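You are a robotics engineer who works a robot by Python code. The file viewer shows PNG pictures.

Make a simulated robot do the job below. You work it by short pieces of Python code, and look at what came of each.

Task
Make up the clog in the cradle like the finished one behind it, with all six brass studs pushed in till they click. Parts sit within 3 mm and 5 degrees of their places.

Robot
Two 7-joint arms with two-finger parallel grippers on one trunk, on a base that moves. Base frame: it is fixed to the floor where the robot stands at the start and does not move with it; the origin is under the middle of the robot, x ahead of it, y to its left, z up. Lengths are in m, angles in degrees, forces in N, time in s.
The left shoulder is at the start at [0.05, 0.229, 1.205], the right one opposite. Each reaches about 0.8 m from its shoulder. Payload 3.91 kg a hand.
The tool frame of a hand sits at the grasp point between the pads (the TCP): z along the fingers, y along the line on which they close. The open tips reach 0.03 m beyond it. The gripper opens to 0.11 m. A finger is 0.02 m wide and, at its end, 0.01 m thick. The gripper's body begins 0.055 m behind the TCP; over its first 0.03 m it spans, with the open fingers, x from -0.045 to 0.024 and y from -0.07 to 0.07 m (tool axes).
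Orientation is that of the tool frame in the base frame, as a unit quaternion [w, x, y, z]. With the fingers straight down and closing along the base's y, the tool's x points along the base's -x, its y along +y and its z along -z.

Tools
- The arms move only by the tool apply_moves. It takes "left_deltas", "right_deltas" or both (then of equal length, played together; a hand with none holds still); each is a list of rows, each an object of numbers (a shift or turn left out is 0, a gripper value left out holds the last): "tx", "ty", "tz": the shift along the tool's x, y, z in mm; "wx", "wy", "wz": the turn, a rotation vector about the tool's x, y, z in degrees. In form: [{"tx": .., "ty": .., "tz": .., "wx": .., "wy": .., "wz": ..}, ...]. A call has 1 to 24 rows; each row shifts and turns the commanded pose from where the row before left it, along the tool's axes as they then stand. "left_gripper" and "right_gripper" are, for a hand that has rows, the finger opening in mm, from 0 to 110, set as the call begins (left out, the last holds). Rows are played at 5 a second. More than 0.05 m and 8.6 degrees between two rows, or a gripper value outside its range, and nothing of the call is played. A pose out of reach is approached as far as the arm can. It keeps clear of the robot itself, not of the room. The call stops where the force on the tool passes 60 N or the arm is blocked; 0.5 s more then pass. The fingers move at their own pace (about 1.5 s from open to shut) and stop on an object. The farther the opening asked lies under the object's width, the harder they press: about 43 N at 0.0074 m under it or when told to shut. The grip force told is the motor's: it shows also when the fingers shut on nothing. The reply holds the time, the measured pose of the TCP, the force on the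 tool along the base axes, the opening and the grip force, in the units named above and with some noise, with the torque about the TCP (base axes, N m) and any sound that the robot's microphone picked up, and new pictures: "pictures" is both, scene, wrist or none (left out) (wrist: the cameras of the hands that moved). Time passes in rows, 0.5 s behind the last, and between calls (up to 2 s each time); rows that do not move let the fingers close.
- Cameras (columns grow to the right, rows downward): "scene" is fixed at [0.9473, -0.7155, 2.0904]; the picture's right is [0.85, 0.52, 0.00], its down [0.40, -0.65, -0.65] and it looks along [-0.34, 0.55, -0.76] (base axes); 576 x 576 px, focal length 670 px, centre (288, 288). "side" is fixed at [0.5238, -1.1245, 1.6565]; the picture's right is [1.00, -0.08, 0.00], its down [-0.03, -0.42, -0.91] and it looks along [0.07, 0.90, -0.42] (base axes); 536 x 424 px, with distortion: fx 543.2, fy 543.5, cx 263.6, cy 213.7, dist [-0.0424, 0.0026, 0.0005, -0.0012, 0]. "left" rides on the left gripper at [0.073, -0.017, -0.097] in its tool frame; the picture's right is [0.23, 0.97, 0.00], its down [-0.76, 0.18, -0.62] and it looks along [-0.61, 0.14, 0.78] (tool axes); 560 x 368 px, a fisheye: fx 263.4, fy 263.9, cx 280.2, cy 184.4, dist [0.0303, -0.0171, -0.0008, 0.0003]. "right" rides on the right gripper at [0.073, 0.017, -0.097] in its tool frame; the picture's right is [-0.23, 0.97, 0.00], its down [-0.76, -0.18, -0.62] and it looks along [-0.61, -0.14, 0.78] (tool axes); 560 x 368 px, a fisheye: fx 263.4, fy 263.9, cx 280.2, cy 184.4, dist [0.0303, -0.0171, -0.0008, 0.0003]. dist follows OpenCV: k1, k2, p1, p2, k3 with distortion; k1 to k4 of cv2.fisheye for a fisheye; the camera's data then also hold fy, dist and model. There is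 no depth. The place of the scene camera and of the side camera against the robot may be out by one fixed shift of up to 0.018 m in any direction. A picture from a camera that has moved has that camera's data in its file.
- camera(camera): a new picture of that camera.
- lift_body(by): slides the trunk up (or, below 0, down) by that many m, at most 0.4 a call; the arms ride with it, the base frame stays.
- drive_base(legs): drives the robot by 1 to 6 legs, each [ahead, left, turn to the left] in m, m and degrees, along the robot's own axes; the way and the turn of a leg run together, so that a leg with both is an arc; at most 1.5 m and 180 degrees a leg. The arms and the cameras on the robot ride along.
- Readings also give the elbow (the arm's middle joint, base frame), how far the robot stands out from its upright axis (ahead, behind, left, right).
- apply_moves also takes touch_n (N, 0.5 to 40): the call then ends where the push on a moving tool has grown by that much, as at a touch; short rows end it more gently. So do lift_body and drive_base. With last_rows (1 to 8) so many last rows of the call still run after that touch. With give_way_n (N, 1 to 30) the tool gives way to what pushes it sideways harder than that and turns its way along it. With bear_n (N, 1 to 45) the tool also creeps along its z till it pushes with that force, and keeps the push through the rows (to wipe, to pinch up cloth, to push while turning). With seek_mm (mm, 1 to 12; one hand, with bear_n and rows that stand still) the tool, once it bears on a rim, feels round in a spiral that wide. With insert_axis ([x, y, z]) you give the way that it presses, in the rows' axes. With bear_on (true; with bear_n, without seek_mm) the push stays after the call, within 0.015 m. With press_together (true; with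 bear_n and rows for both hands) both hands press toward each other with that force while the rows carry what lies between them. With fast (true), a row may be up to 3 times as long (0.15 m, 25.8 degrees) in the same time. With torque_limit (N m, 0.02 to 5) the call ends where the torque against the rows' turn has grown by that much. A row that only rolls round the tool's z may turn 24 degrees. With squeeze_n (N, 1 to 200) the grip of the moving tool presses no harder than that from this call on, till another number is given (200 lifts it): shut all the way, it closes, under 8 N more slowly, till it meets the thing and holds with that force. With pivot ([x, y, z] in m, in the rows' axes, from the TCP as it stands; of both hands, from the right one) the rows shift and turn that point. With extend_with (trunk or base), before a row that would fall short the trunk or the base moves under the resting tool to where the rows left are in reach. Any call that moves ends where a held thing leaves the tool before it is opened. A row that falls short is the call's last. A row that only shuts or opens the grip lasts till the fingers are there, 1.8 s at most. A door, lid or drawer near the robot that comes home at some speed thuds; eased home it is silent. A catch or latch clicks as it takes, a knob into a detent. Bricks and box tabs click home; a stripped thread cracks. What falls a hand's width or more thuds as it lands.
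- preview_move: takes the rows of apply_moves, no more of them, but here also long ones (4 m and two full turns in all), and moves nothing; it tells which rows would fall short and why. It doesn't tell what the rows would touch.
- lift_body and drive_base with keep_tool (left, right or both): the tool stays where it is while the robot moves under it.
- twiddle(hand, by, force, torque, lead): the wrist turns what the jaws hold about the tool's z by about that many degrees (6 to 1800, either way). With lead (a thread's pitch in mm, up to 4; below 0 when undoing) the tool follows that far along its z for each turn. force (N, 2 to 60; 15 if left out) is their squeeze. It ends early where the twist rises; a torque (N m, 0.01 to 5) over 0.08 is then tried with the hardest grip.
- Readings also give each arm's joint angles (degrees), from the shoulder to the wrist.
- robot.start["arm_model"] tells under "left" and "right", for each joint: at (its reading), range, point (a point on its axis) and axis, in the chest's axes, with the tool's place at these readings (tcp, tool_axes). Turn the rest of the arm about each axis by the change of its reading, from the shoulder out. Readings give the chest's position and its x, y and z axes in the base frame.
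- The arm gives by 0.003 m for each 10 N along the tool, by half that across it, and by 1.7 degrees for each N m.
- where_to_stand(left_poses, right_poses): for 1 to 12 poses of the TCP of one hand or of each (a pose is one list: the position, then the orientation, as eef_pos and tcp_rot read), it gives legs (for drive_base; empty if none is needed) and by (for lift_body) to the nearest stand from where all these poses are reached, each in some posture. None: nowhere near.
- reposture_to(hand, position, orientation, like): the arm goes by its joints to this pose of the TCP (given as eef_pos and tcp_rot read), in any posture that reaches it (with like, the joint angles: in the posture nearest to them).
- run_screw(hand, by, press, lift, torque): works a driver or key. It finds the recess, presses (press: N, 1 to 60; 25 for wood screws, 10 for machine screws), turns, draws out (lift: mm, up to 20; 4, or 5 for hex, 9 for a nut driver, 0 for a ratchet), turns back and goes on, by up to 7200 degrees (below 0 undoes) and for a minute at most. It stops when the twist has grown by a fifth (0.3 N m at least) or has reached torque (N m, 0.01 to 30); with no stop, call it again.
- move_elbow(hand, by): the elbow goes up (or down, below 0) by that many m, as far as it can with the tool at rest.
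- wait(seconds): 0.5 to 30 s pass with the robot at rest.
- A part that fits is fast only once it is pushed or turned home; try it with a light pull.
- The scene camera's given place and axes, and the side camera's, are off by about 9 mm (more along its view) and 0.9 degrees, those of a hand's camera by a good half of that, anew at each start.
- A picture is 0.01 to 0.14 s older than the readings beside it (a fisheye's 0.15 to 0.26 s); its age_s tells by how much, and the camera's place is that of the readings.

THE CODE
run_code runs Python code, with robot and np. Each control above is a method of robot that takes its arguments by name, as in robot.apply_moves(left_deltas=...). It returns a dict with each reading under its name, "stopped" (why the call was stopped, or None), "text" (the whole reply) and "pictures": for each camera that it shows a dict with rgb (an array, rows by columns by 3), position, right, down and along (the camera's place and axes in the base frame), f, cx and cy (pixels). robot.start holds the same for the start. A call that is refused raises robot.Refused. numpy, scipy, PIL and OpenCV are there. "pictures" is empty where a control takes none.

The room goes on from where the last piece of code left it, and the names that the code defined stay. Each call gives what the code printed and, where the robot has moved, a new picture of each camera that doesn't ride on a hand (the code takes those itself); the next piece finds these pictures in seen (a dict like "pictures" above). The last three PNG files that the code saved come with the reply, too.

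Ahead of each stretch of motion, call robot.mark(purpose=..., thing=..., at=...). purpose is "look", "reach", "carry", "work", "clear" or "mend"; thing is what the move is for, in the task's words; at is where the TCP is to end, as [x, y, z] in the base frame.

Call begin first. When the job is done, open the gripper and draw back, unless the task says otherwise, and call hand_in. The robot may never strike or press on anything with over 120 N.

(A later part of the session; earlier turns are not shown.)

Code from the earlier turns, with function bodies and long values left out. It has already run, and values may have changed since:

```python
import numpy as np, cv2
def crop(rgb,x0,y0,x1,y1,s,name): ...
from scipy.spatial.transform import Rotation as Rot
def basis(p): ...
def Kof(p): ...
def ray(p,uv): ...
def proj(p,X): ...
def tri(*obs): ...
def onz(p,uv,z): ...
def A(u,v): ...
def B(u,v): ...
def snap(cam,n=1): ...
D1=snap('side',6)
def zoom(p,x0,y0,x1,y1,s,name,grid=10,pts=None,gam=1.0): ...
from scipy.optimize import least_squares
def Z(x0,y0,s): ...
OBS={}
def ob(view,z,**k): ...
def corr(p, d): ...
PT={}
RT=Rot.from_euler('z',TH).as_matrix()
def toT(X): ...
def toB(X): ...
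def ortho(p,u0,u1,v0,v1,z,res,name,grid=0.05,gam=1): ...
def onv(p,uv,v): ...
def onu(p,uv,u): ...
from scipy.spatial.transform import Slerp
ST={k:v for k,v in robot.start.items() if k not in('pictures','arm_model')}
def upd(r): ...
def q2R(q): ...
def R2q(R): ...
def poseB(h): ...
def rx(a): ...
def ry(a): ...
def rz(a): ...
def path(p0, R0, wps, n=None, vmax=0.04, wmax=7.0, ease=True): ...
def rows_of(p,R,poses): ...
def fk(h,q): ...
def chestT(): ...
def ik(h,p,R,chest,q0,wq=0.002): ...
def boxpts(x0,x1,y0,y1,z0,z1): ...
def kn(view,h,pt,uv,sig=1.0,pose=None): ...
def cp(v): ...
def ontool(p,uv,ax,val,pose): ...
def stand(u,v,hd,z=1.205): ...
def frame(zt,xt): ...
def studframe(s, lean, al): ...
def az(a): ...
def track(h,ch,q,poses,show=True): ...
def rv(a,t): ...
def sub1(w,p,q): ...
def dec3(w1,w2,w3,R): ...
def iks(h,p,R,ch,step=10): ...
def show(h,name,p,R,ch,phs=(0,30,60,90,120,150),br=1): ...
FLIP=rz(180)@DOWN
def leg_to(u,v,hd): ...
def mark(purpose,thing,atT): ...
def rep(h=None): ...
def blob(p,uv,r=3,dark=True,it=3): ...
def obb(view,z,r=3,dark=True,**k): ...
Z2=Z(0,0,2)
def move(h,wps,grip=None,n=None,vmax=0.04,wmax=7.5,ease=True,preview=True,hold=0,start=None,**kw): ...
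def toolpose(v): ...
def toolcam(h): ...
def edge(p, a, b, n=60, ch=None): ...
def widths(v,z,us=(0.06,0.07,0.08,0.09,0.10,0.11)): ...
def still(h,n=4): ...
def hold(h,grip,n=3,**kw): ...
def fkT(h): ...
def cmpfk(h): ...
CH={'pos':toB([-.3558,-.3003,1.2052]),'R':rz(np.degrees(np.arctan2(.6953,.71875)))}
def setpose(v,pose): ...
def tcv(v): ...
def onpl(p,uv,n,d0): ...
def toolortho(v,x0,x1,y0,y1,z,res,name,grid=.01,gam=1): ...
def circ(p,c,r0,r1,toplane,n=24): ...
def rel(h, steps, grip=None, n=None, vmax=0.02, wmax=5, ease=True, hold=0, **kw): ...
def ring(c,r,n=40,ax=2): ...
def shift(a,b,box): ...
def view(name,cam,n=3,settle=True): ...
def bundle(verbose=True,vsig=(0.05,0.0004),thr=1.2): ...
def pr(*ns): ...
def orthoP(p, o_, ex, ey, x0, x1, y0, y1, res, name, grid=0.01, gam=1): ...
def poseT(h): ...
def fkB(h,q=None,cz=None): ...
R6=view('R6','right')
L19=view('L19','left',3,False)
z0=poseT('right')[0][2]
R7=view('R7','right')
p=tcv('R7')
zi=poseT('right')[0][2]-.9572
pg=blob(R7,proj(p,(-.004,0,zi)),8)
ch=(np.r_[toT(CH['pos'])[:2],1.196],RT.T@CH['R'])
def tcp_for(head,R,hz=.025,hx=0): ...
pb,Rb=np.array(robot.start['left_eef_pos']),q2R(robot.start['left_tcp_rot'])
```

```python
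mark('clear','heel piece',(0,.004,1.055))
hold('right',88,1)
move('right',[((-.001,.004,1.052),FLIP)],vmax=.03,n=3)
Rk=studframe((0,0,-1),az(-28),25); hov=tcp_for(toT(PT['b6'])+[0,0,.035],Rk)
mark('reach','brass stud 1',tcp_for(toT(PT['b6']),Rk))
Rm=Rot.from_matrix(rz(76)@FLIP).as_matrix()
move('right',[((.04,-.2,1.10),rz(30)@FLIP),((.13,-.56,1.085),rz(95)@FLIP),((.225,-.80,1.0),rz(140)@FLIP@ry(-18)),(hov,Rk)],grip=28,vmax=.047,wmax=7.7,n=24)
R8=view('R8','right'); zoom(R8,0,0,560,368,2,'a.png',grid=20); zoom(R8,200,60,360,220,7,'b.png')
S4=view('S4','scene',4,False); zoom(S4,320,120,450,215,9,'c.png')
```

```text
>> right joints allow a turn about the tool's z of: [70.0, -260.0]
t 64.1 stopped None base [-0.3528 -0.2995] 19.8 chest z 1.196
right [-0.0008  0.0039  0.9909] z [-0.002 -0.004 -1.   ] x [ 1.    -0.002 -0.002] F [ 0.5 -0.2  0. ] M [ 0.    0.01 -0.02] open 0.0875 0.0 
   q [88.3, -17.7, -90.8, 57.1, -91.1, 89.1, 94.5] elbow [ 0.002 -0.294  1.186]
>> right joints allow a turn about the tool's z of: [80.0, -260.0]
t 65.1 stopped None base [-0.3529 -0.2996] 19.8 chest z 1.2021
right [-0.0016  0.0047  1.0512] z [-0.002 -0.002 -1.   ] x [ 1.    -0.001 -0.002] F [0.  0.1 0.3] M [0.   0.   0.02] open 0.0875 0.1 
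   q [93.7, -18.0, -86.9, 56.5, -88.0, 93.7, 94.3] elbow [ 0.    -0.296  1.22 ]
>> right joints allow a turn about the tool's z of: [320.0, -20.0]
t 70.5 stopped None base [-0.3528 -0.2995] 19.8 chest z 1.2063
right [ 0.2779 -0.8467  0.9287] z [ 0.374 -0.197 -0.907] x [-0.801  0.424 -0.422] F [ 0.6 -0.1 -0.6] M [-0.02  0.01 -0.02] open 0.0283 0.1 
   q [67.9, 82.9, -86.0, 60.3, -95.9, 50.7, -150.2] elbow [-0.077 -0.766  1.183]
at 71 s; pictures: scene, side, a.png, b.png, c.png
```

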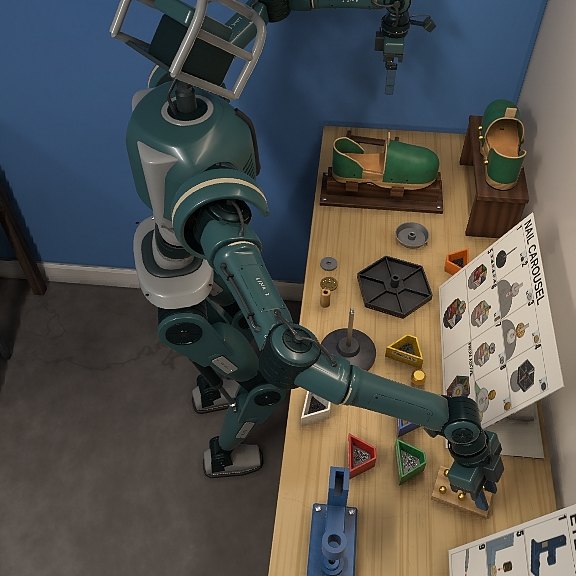

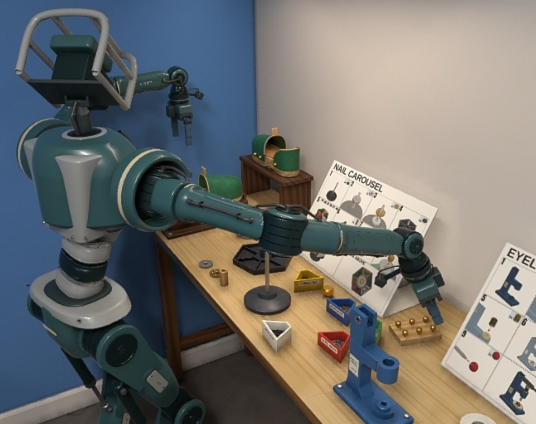

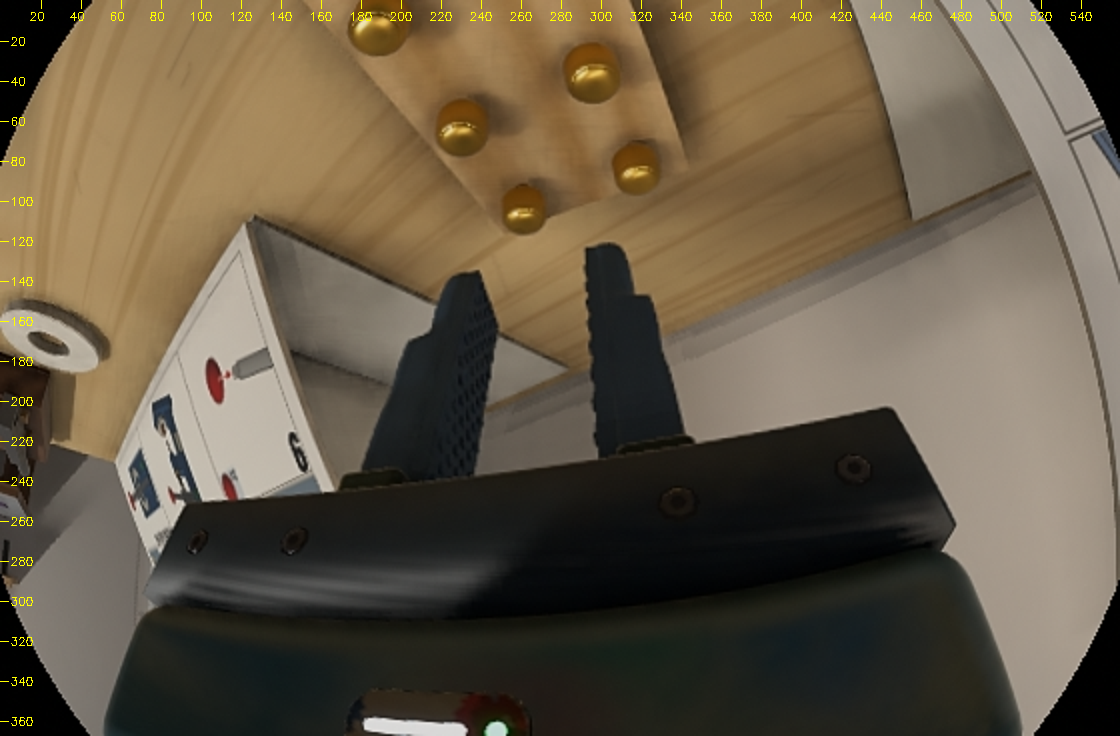

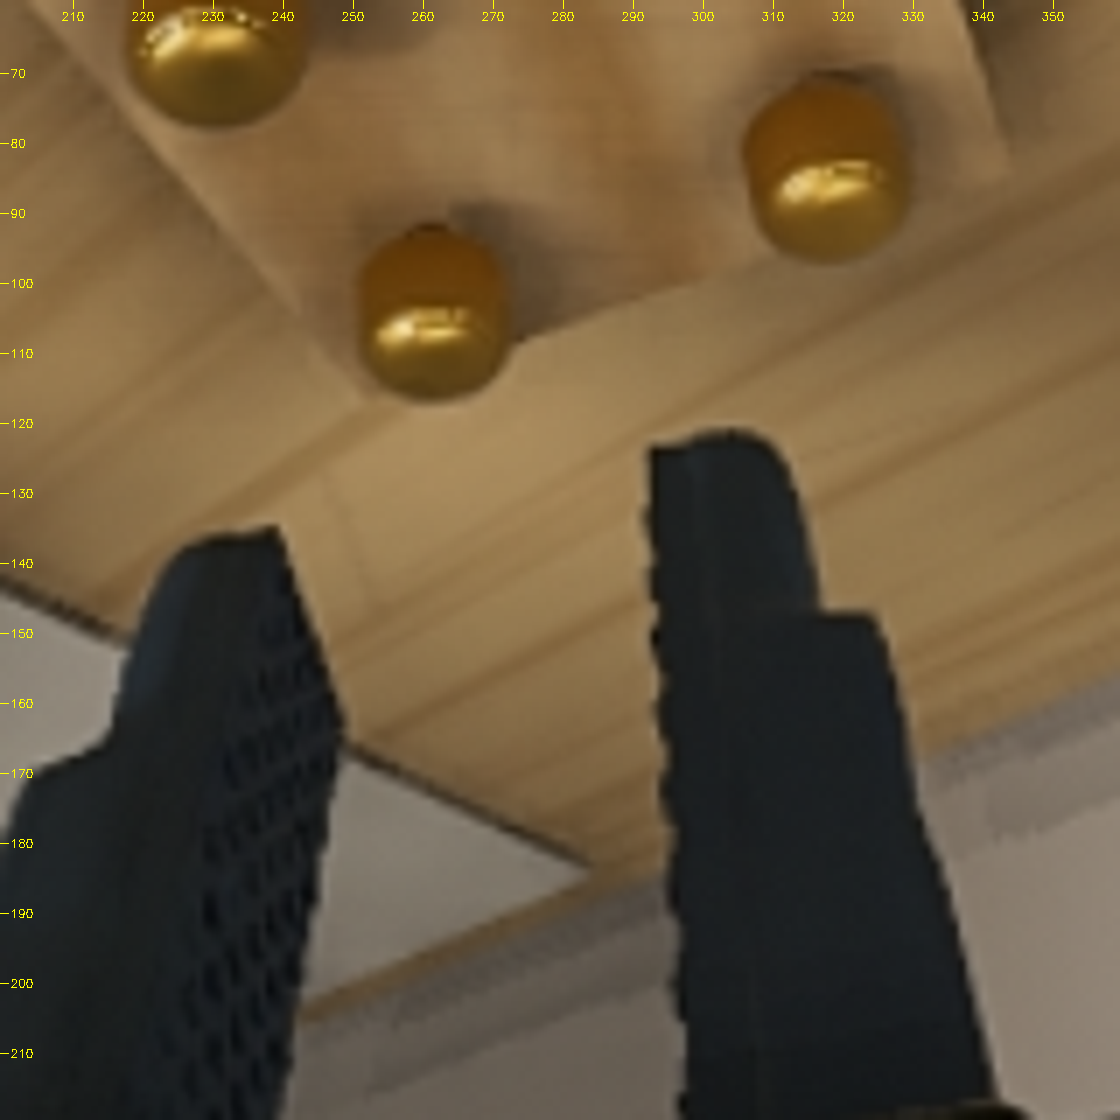

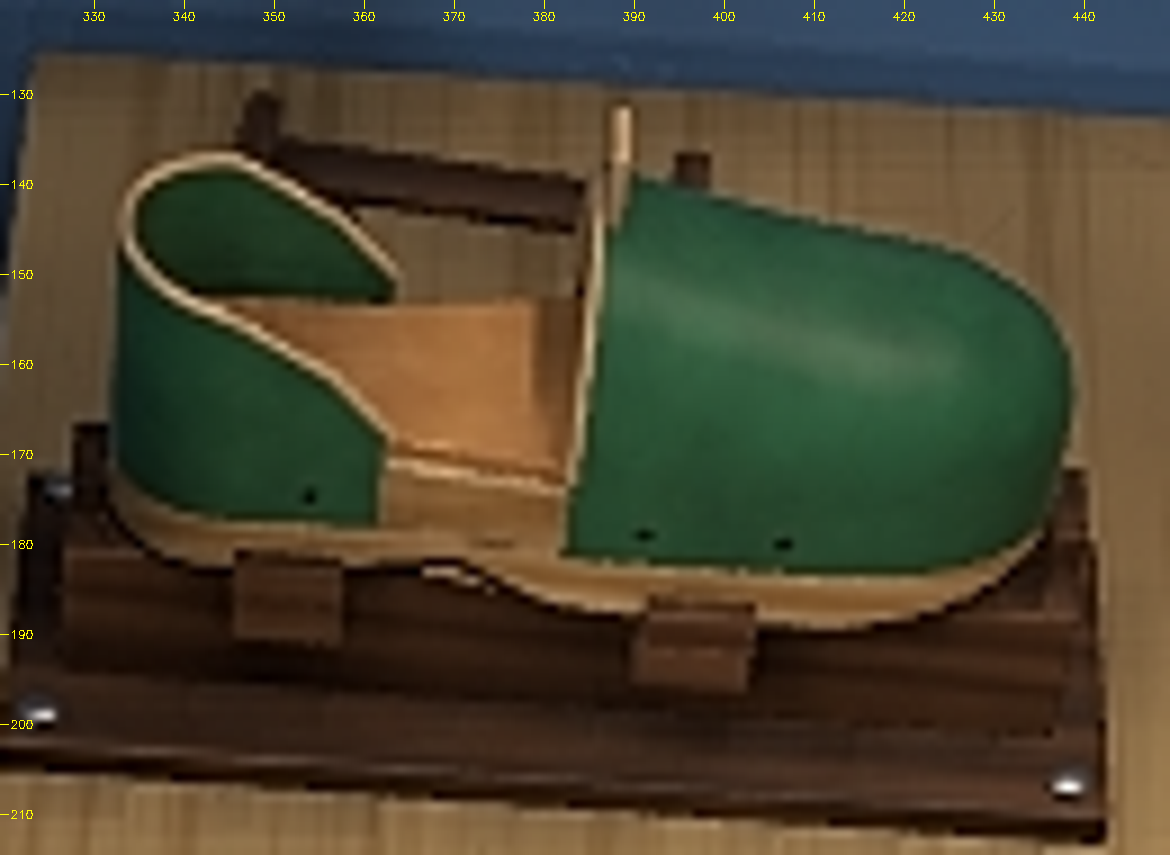

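```python
z=Z(200,60,7); ob('R8',z,b6=(434,314),b3=(828,171),kB=(1010,174)); ob('R8',Z2,b5=(462,127),b2=(592,73))
o=ST['right_opening']/2
for pt,uv in[((.01,-o,.03),z(276,526)),((-.01,-o,.03),z(345,722)),((.01,o,.03),z(648,447))]:
    print(proj(toolcam('right'),pt),uv); kn('R8','right',pt,uv,0.8,pose=toolpose('R8'))
ob('S4',Z(320,120,9),lR1=(309,496),lR2=(644,535),lR3=(784,544)); 
bundle(); pr('b1','b2','b3','b4','b5','b6','kA','kB','kC','kD')
from scipy.spatial import ConvexHull
def headpts(c,ax,r,hc,hd,n=32):
    # c: centre of the head's underside, ax: unit vector toward the dome
    ax=np.array(ax,float); e1=np.cross(ax,[.3,.9,.1]); e1/=np.linalg.norm(e1); e2=np.cross(ax,e1); a=np.linspace(0,2*np.pi,n,endpoint=False); C=np.outer(np.cos(a),e1)+np.outer(np.sin(a),e2)
    return np.vstack([c+r*C]+[c+ax*(hc+hd*np.sin(t))+r*np.cos(t)*C for t in np.linspace(0,1.5,7)])
def sd(P2,E):
    eq=ConvexHull(P2).equations; return (E@eq[:,:2].T+eq[:,2]).max(1)
def sil_edges(p,c,R0,n=28,w=3.5,angs=None):
    out=[]
    for a in(np.linspace(0,2*np.pi,n,endpoint=False) if angs is None else angs):
        d=np.array([np.cos(a),np.sin(a)]); r_=R0(d); out.append(edge(p,c+d*(r_-w),c+d*(r_+w),ch=None))
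    return np.array(out)
def hullR(P2,c):
    eq=ConvexHull(P2).equations
    return lambda d:min(-(e[:2]@c+e[2])/(e[:2]@d) for e in eq if e[:2]@d>1e-9)
SG=dict(r=.0065,hc=.005,hd=.005)
data=[]
for v,ns in(('R8',('b6','b3','b5','b2')),('R4',('b1','b2','b3','b4','b5','b6'))):
    for n in ns:
        P2=proj(cp(v),headpts(PT[n]-[0,0,.004],(0,0,1),**SG)); c=np.array(OBS[n][v]); P2=P2-(P2.max(0)+P2.min(0))/2+c
        data.append((v,n,sil_edges(cp(v),c,hullR(P2,c),w=2.5 if v=='R8' else 1.8)))
NS=['b1','b2','b3','b4','b5','b6']
def f(x):
    return np.concatenate([sd(proj(cp(v),headpts(np.r_[x[4+2*NS.index(n):6+2*NS.index(n)],x[0]],(0,0,1),*x[1:4])),E) for v,n,E in data]+[(x[4:]-np.ravel([PT[n][:2] for n in NS]))*300])
s=least_squares(f,np.r_[.868,.0065,.005,.005,np.ravel([PT[n][:2] for n in NS])],loss='soft_l1',f_scale=.3,x_scale=.001); x=s.x; print(x[:4]*1e3,np.median(abs(s.fun)))
STUD={n:toT(np.r_[x[4+2*i:6+2*i],x[0]]) for i,n in enumerate(NS)}; print(STUD)
zoom(R8,200,15,345,125,8,'a.png',pts=np.vstack([E for v,n,E in data if v=='R8']),gam=.7)
```

```text
[239.6503 134.1738] (238.92857142857144, 134.64285714285714)
[249.9019 163.5691] (248.78571428571428, 162.64285714285714)
[290.4577 123.666 ] (292.07142857142856, 123.35714285714286)
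scene [-0.4009  0.1059  1.0098] [11.6572  9.6658 -0.7372]
side [0.4074 0.2958 1.0041] [6.8524 4.2285 3.9259]
left [0.096  0.1532 0.3566] [ 1.2661 -5.1012 -9.0478]
right [-0.3899 -0.0324 -0.5352] [ 6.689   0.8327 -0.0346]
[('D', 'cardB', [-1.3, -0.2]), ('L1', 'hub', [-0.2, 1.3]), ('L1', 'htR', [0.1, 1.3]), ('L1', 'hhL', [1.7, -0.6]), ('R2', 'brass', [-0.4, -1.1]), ('R2', 'htR', [-0.0, -1.3]), ('L4', 'known', [-0.8, 1.5]), ('R4', 'known', [-1.5, -0.3]), ('R8', 'known', [0.9, 0.8]), ('R8', 'known', [-2.0, 0.3])]
{'L1': [0.9, -0.2, 0.3], 'R1': [0.6, 0.2, -0.5], 'L2': [-0.0, -0.0, -0.2], 'R2': [-0.1, -0.1, -0.0], 'L3': [0.4, 1.5, -1.3], 'L4': [0.8, 2.2, -2.7], 'L5': [0.6, -0.1, -0.0], 'L6': [0.0, 0.0, -0.0], 'L7': [-1.0, 0.3, -0.6], 'L12': [0.1, -0.1, -0.1], 'L13': [0.2, -0.3, 0.1], 'L14': [-0.3, 0.2, 0.1], 'L16': [0.1, 0.1, -0.1], 'R4': [0.2, 0.2, -0.1], 'R6': [-0.1, -0.0, -0.0], 'R8': [0.1, -0.4, -0.0]}
b1 [ 226.  -797.   872.4]
b2 [ 260.6 -807.3  872.7]
b3 [ 295.2 -817.1  872.5]
b4 [ 216.  -831.7  872.6]
b5 [ 250.4 -841.6  872.9]
b6 [ 285.2 -851.8  872.6]
kA [ 215.1 -779.2  862.5]
kB [ 316.4 -808.2  861.3]
kC [ 196.8 -842.   861.8]
kD [ 295.5 -870.4  862.6]
[868.1192   6.804    6.3647   4.88  ] 0.14174375996199007
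{'b1': array([ 0.2262, -0.7975,  0.8681]), 'b2': array([ 0.2613, -0.8076,  0.8681]), 'b3': array([ 0.296 , -0.8175,  0.8681]), 'b4': array([ 0.2163, -0.8322,  0.8681]), 'b5': array([ 0.2512, -0.8425,  0.8681]), 'b6': array([ 0.286 , -0.8526,  0.8681])}
at 71 s; pictures: a.png
```

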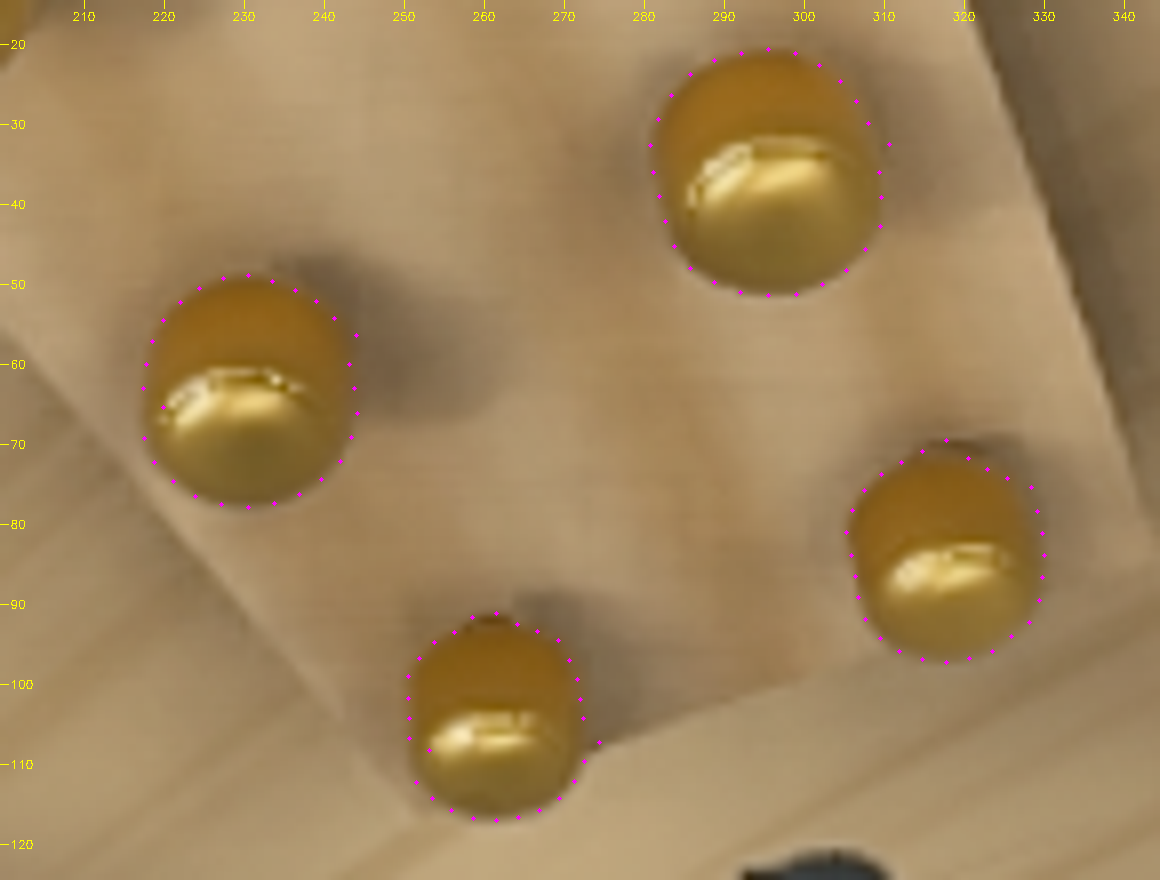

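```python
SG=dict(r=.0068,hc=.0064,hd=.0049)
def sdir(al): return np.array([np.sin(np.radians(al)),0,np.cos(np.radians(al))])
def fit_head(v,H0,s_,free='plane',name=None,angs=None,w=3,n0=None,box=None):
    # head's underside centre in the tool frame; free: 'plane' keeps its place along n0 (default the stud's axis)
    p=tcv(v); n0=s_ if n0 is None else np.array(n0,float); e1=np.cross(n0,[.2,.5,.84]); e1/=np.linalg.norm(e1); e2=np.cross(n0,e1); H=np.array(H0,float)
    for it,ww in enumerate((w+1.5,w-.5)):
        P2=proj(p,headpts(H,-s_,**SG)); c=(P2.max(0)+P2.min(0))/2; E=sil_edges(p,c,hullR(P2,c),w=ww,angs=angs)
        s=least_squares(lambda x:sd(proj(p,headpts(H+x[0]*e1+x[1]*e2,-s_,**SG)),E),[0,0],loss='cauchy',f_scale=.4,x_scale=.001,diff_step=None); H=H+s.x[0]*e1+s.x[1]*e2
    if name:
        P2=proj(p,headpts(H,-s_,**SG)); c=((P2.max(0)+P2.min(0))/2).astype(int); b=box or 45
        zoom(p,c[0]-b,max(c[1]-b,0),c[0]+b,c[1]+b,900//(2*b),name,pts=P2[ConvexHull(P2).vertices],gam=.7)
    return H,float(np.median(abs(s.fun)))
HT=np.array([.0065,0,.0318])
p_,R_=poseT('right'); H0=R_.T@(STUD['b6']-p_); s_=R_.T@[0,0,-1]; H,e=fit_head('R8',H0,s_); print(H0*1e3,H*1e3,e)
d=(H-HT)*1e3
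rel('right',[tuple(d-s_*12),tuple(d)],vmax=.012)
R9=view('R9','right'); H,e=fit_head('R9',HT,s_,name='a.png'); print(H*1e3,e, poseT('right')[1].T@(STUD['b6']-poseT('right')[0])*1e3)
```

```text
[16.473  -1.8732 59.1143] [15.9225 -2.3063 59.3707] 0.11088599516761377
>> right joints allow a turn about the tool's z of: [320.0, -20.0]
t 72.4 stopped None base [-0.3528 -0.2995] 19.8 chest z 1.2063
right [ 0.2807 -0.8484  0.8992] z [ 0.375 -0.195 -0.906] x [-0.801  0.424 -0.422] F [ 0.5 -0.1 -0.6] M [ 0.02 -0.01  0.  ] open 0.0283 0.1 
   q [64.3, 80.0, -87.0, 56.1, -93.1, 46.3, -151.6] elbow [-0.068 -0.76   1.174]
[ 5.6275 -1.3032 32.2061] 0.39091078407115276 [ 7.4894 -1.2684 31.3792]
at 73 s; pictures: scene, side, a.png
```

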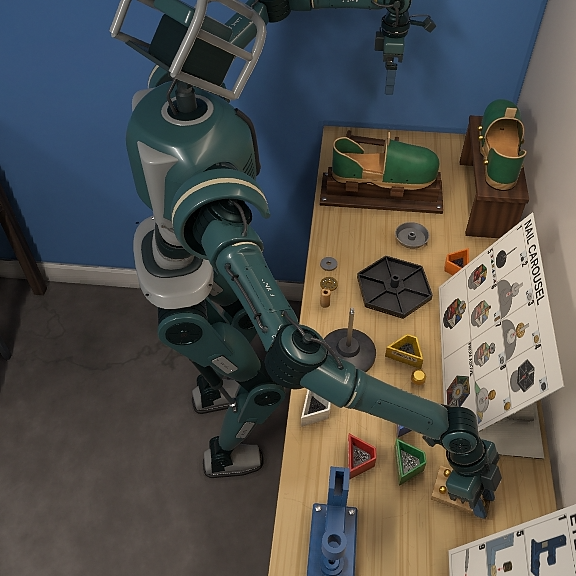

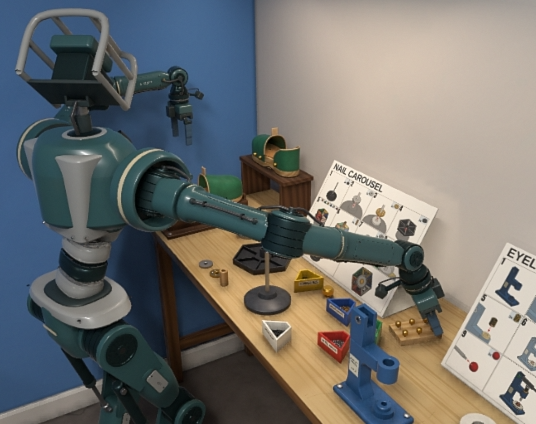

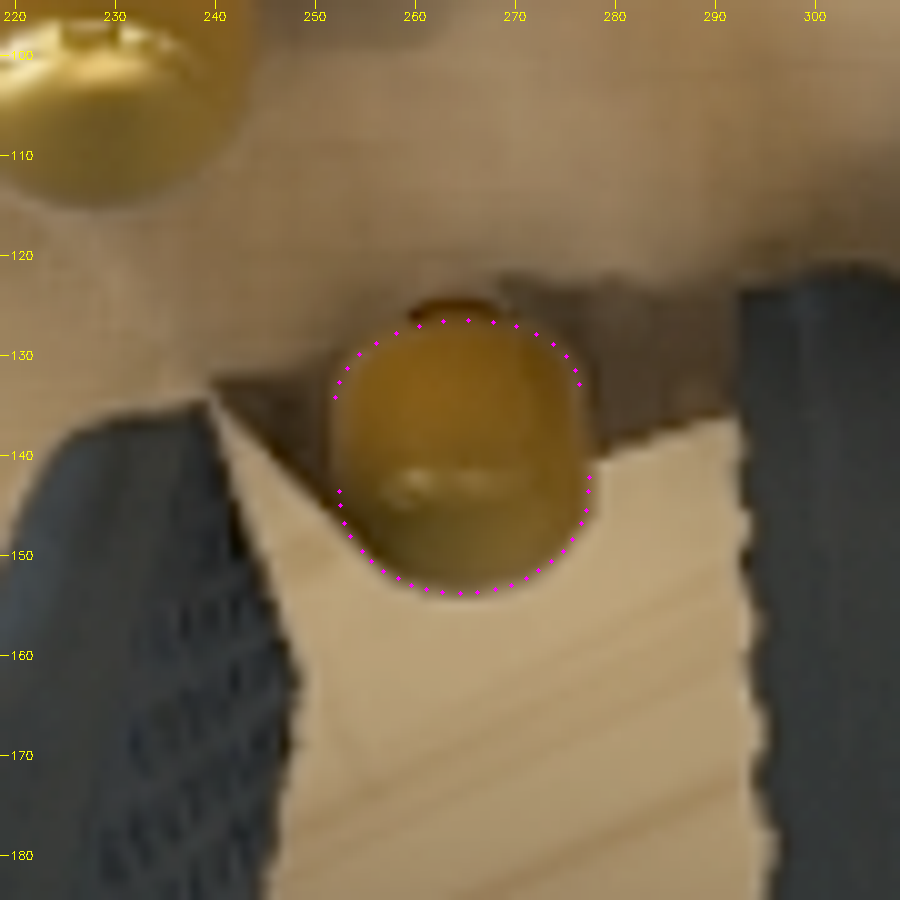

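```python
c0=np.mean([STUD[n] for n in NS],0); ang=np.arctan2(*((STUD['b3']+STUD['b6']-STUD['b1']-STUD['b4'])[1::-1])); print(np.degrees(ang),np.linalg.norm(STUD['b3']-STUD['b1'])/2,np.linalg.norm(STUD['b6']-STUD['b4'])/2,np.linalg.norm(STUD['b6']-STUD['b3']))
GRID={n:rz(np.degrees(ang))@np.array([(i%3-1)*.036,.018 if i<3 else -.018,0]) for i,n in enumerate(NS)}
def fit_block(v,ns,h,name=None,t0=None):
    p=tcv(v); pb,Rb=toolpose(v); R_=RT.T@Rb; p_=toT(pb); s_=R_.T@[0,0,-1]; t=R_.T@(c0-p_) if t0 is None else t0
    for ww in(5,2.5):
        Es=[]
        for n in ns:
            P2=proj(p,headpts(t+R_.T@GRID[n],-s_,**SG)); c=(P2.max(0)+P2.min(0))/2; Es.append(sil_edges(p,c,hullR(P2,c),w=ww))
        s=least_squares(lambda x:np.concatenate([sd(proj(p,headpts(t+x[:3]*1e-3+R_.T@GRID[n],-s_,**SG)),E)-x[3] for n,E in zip(ns,Es)]),[0,0,0,0],loss='cauchy',f_scale=.4,diff_step=1e-3,jac='3-point'); t=t+s.x[:3]*1e-3
    print(v,'block in table frame',(p_+R_@t)*1e3,'edge bias',round(s.x[3],2),'res',np.median(abs(s.fun)).round(2))
    if name:
        P=np.vstack([(lambda P2:P2[ConvexHull(P2).vertices])(proj(p,headpts(t+R_.T@GRID[n],-s_,**SG))) for n in ns]); lo=np.maximum(P.min(0)-25,0).astype(int); hi=(P.max(0)+25).astype(int)
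        zoom(p,lo[0],lo[1],hi[0],hi[1],int(1000//max(hi-lo)),name,pts=P,gam=.7)
    return {n:t+R_.T@GRID[n] for n in NS},s_
print(c0*1e3)
Hs,s_=fit_block('R8',('b6','b5','b3','b2'),'right'); print(Hs['b6']*1e3)
Hs,s_=fit_block('R9',('b6','b5','b3','b2','b1','b4'),'right','a.png'); print(Hs['b6']*1e3,s_,s_@Hs['b6'])
```

```text
-16.148960399859252 0.036291966267148285 0.03630482871119547 0.036427604541061545
[ 256.1587 -824.9817  868.1192]
R8 block in table frame [ 255.6146 -824.8886  869.6   ] edge bias -0.18 res 0.18
[16.6619 -1.9387 57.3926]
R9 block in table frame [ 256.3041 -824.5278  870.1711] edge bias -0.19 res 0.29
[ 7.0369 -0.6903 29.3273] [ 0.4225 -0.0015  0.9064] 0.029555176216450953
at 73 s; pictures: a.png
```

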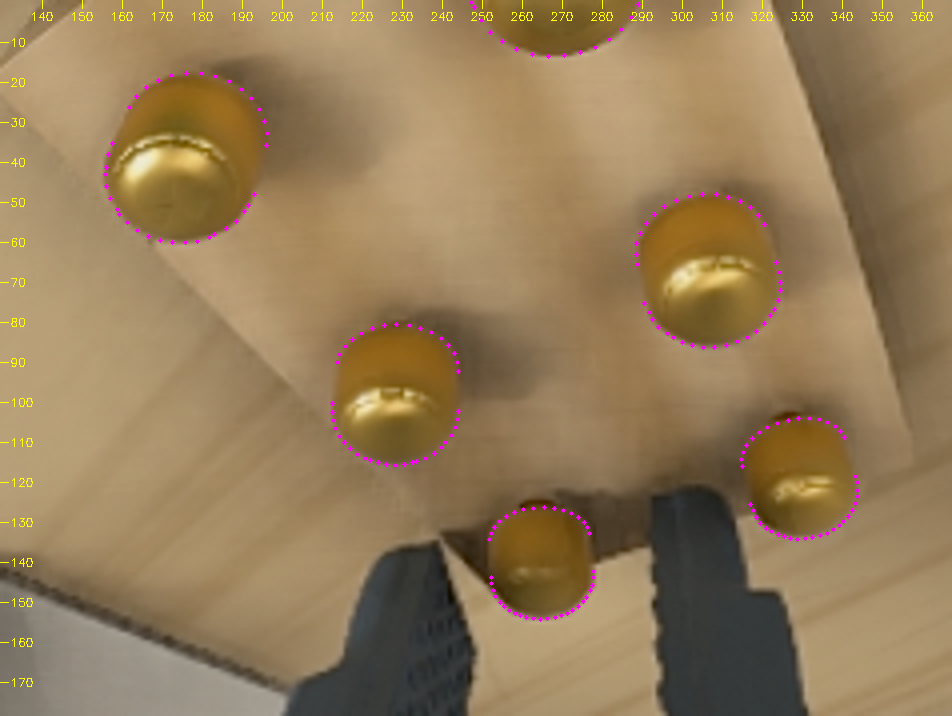

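```python
for n in NS: STUD[n]=np.array([.256,-.8247,.8698])+GRID[n]
rel('right',[(.4,-.7,-2.0)],n=1)
hold('right',0,1,squeeze_n=200)
R10=view('R10','right'); rep('right')
mark('carry','brass stud 1',(.146,-.08,.955))
rel('right',[tuple(-s_*30)],vmax=.01)
R11=view('R11','right'); zoom(R11,215,85,315,185,10,'b.png',gam=.7); zoom(R10,215,85,315,185,10,'a.png',gam=.7)
D5=view('D5','side',4,False); zoom(D5,385,280,455,350,14,'c.png',gam=.8)
```

```text
>> right joints allow a turn about the tool's z of: [320.0, -20.0]
t 73.5 stopped None base [-0.3528 -0.2995] 19.8 chest z 1.2063
right [ 0.2789 -0.8496  0.9021] z [ 0.374 -0.196 -0.906] x [-0.802  0.422 -0.423] F [-0.3 -0.9  0.1] M [ 0.01 -0.02 -0.01] open 0.0283 0.0 
   q [64.5, 80.6, -86.9, 56.8, -93.4, 46.6, -151.5] elbow [-0.073 -0.763  1.178]
>> right joints allow a turn about the tool's z of: [320.0, -20.0]
t 74.3 stopped None base [-0.3528 -0.2995] 19.8 chest z 1.2063
right [ 0.2789 -0.8496  0.9021] z [ 0.374 -0.196 -0.906] x [-0.801  0.424 -0.423] F [-0.4  0.3  0. ] M [ 0.02 -0.01 -0.02] open 0.012 42.9 
   q [64.5, 80.6, -86.9, 56.8, -93.4, 46.6, -151.4] elbow [-0.073 -0.763  1.178]
t 74.8 stopped None base [-0.3528 -0.2995] 19.8 chest z 1.2063
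right [ 0.2789 -0.8496  0.9021] z [ 0.374 -0.196 -0.906] x [-0.801  0.424 -0.423] F [-0.   0.4  0.1] M [-0.02  0.01  0.02] open 0.012 43.0 
   q [64.5, 80.6, -86.9, 56.8, -93.4, 46.6, -151.4] elbow [-0.073 -0.763  1.178]
>> right joints allow a turn about the tool's z of: [320.0, -20.0]
t 76.1 stopped None base [-0.3528 -0.2995] 19.8 chest z 1.2063
right [ 0.2788 -0.8489  0.9319] z [ 0.376 -0.196 -0.906] x [-0.8    0.424 -0.424] F [ 0.1  0.  -0.2] M [0.02 0.   0.01] open 0.012 43.4 
   q [67.4, 82.9, -84.8, 59.8, -95.8, 51.1, -150.9] elbow [-0.079 -0.768  1.187]
at 77 s; pictures: scene, side, b.png, a.png, c.png
```

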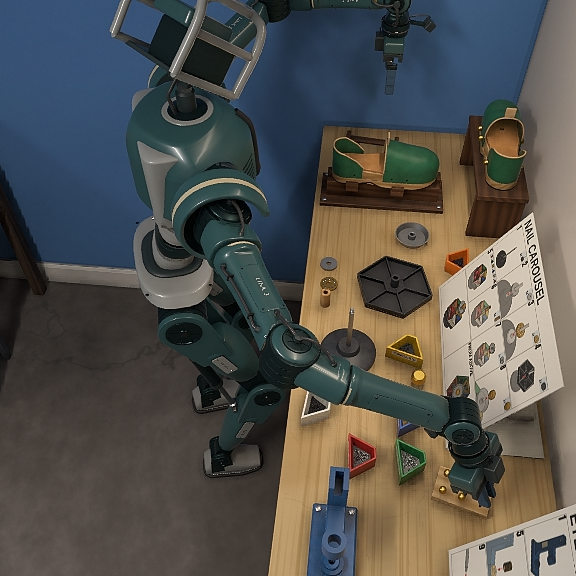

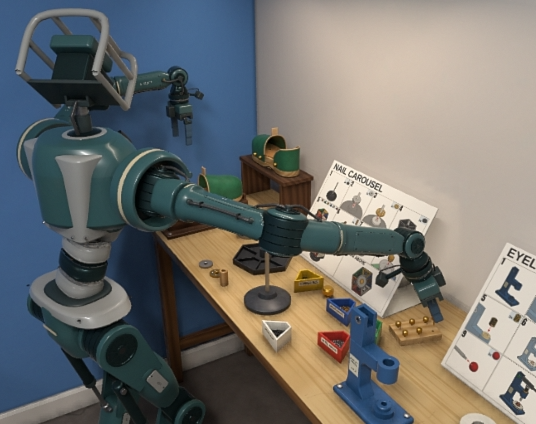

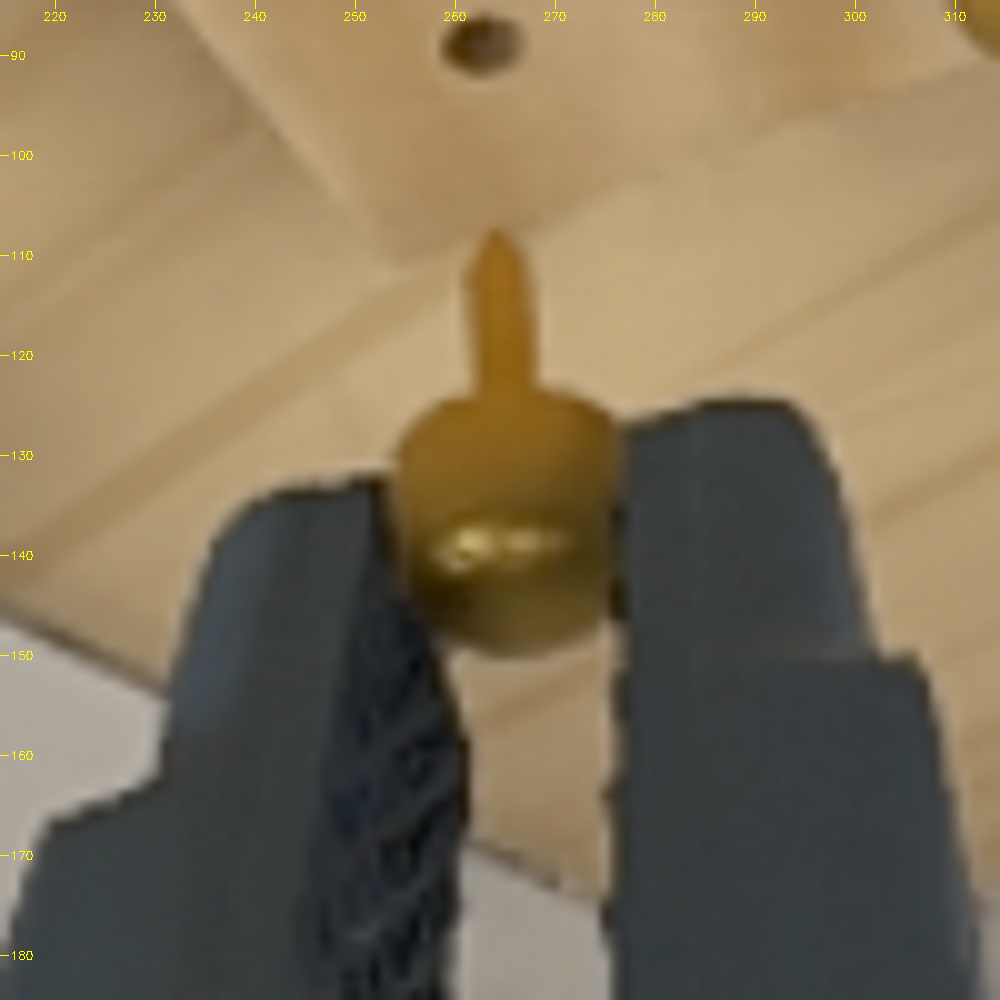

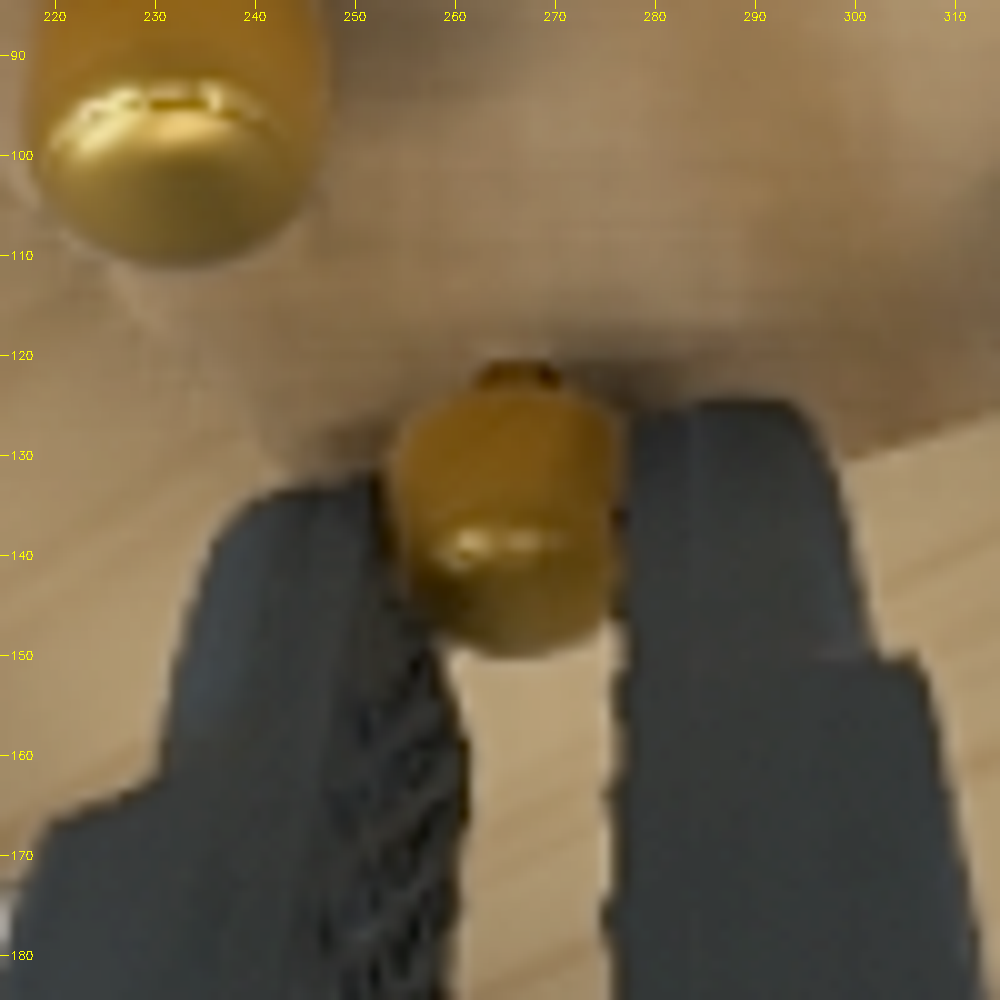

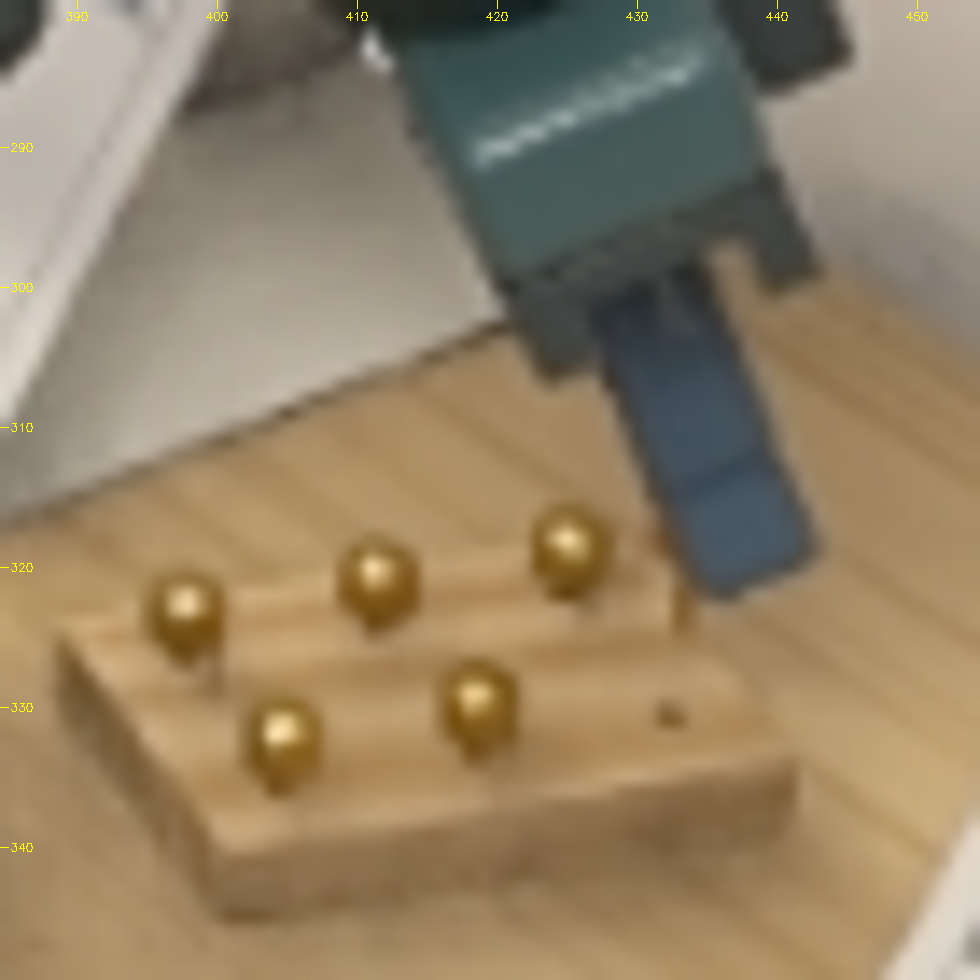

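```python
H1,e=fit_head('R11',HT,s_,angs=np.radians([-140,-125,-55,-40,50,65,80,90,100,115])); print('H',H1*1e3,e)
p=tcv('R11')
def tip_on_axis(p,uv,H,s_):
    s=least_squares(lambda L:proj(p,H+L[0]*s_)-uv,[.017],x_scale=.001); return s.x[0],s.fun
print(tip_on_axis(p,np.array([264.0,107.4]),H1,s_))
# block hole, for the block's height
print(toT(onz(cp('R11'),blob(R11,(262.7,89),5),.862)))
HOLES={'R1':np.array([.0110,-.0314,.9410]),'R2':np.array([.1052,-.0418,.9408]),'R3':np.array([.1456,-.0418,.9404])}
for n,k in(('lR1','R1'),('lR2','R2'),('lR3','R3')): print(onv(cp('S'),blob(S4,OBS[n]['S4'],2),HOLES[k][1]), onv(cp('S'),OBS['h'+k]['S'],HOLES[k][1]+.0045))
LS=.017; s25=sdir(25)
Ri=studframe((0,1,0),(0,0,-1),25)
def tcp_tip(tipT,R,H,s_): return np.array(tipT)-R@(H+LS*s_)
pre=tcp_tip(HOLES['R3']+[0,-.014,0],Ri,H1,s25); print(pre)
mark('carry','brass stud 1',tcp_tip(HOLES['R3'],Ri,H1,s25))
sl=Slerp([0,1],Rot.from_matrix([poseT('right')[1],Ri])); mid=lambda t:sl(t).as_matrix()
move('right',[((.245,-.80,1.0),mid(.08)),((.17,-.55,1.075),mid(.4)),((.146,-.24,1.025),mid(.85)),(pre+[0,-.035,.008],Ri),(pre,Ri)],vmax=.045,wmax=7.5)
R12=view('R12','right'); zoom(R12,0,0,560,368,2,'a.png',grid=20); zoom(R12,215,65,315,165,10,'b.png',gam=.7)
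```

```text
H [ 8.2669  0.5512 30.9773] 0.13705681657287272
(np.float64(0.01746261854842693), array([ 0.508 , -0.0375]))
[ 0.2866 -0.8528  0.862 ]
[ 0.0118 -0.0314  0.9401] [ 0.0119 -0.0269  0.9404]
[ 0.1073 -0.0418  0.9425] [ 0.1054 -0.0373  0.9408]
[ 0.1462 -0.0418  0.9423] [ 0.146  -0.0373  0.9409]
[ 0.145  -0.1044  0.946 ]
>> right joints allow a turn about the tool's z of: [330.0, -130.0]
t 81.3 stopped None base [-0.3528 -0.2995] 19.8 chest z 1.2058
right [ 0.1456 -0.1045  0.9483] z [ 0.001  0.907 -0.422] x [0.001 0.422 0.907] F [-0.5 -0.3 -0.7] M [ 0.01 -0.    0.  ] open 0.012 42.9 
   q [61.6, 31.7, -81.2, 86.2, -73.3, 22.9, -44.9] elbow [ 0.048 -0.558  1.08 ]
at 82 s; pictures: scene, side, a.png, b.png
```

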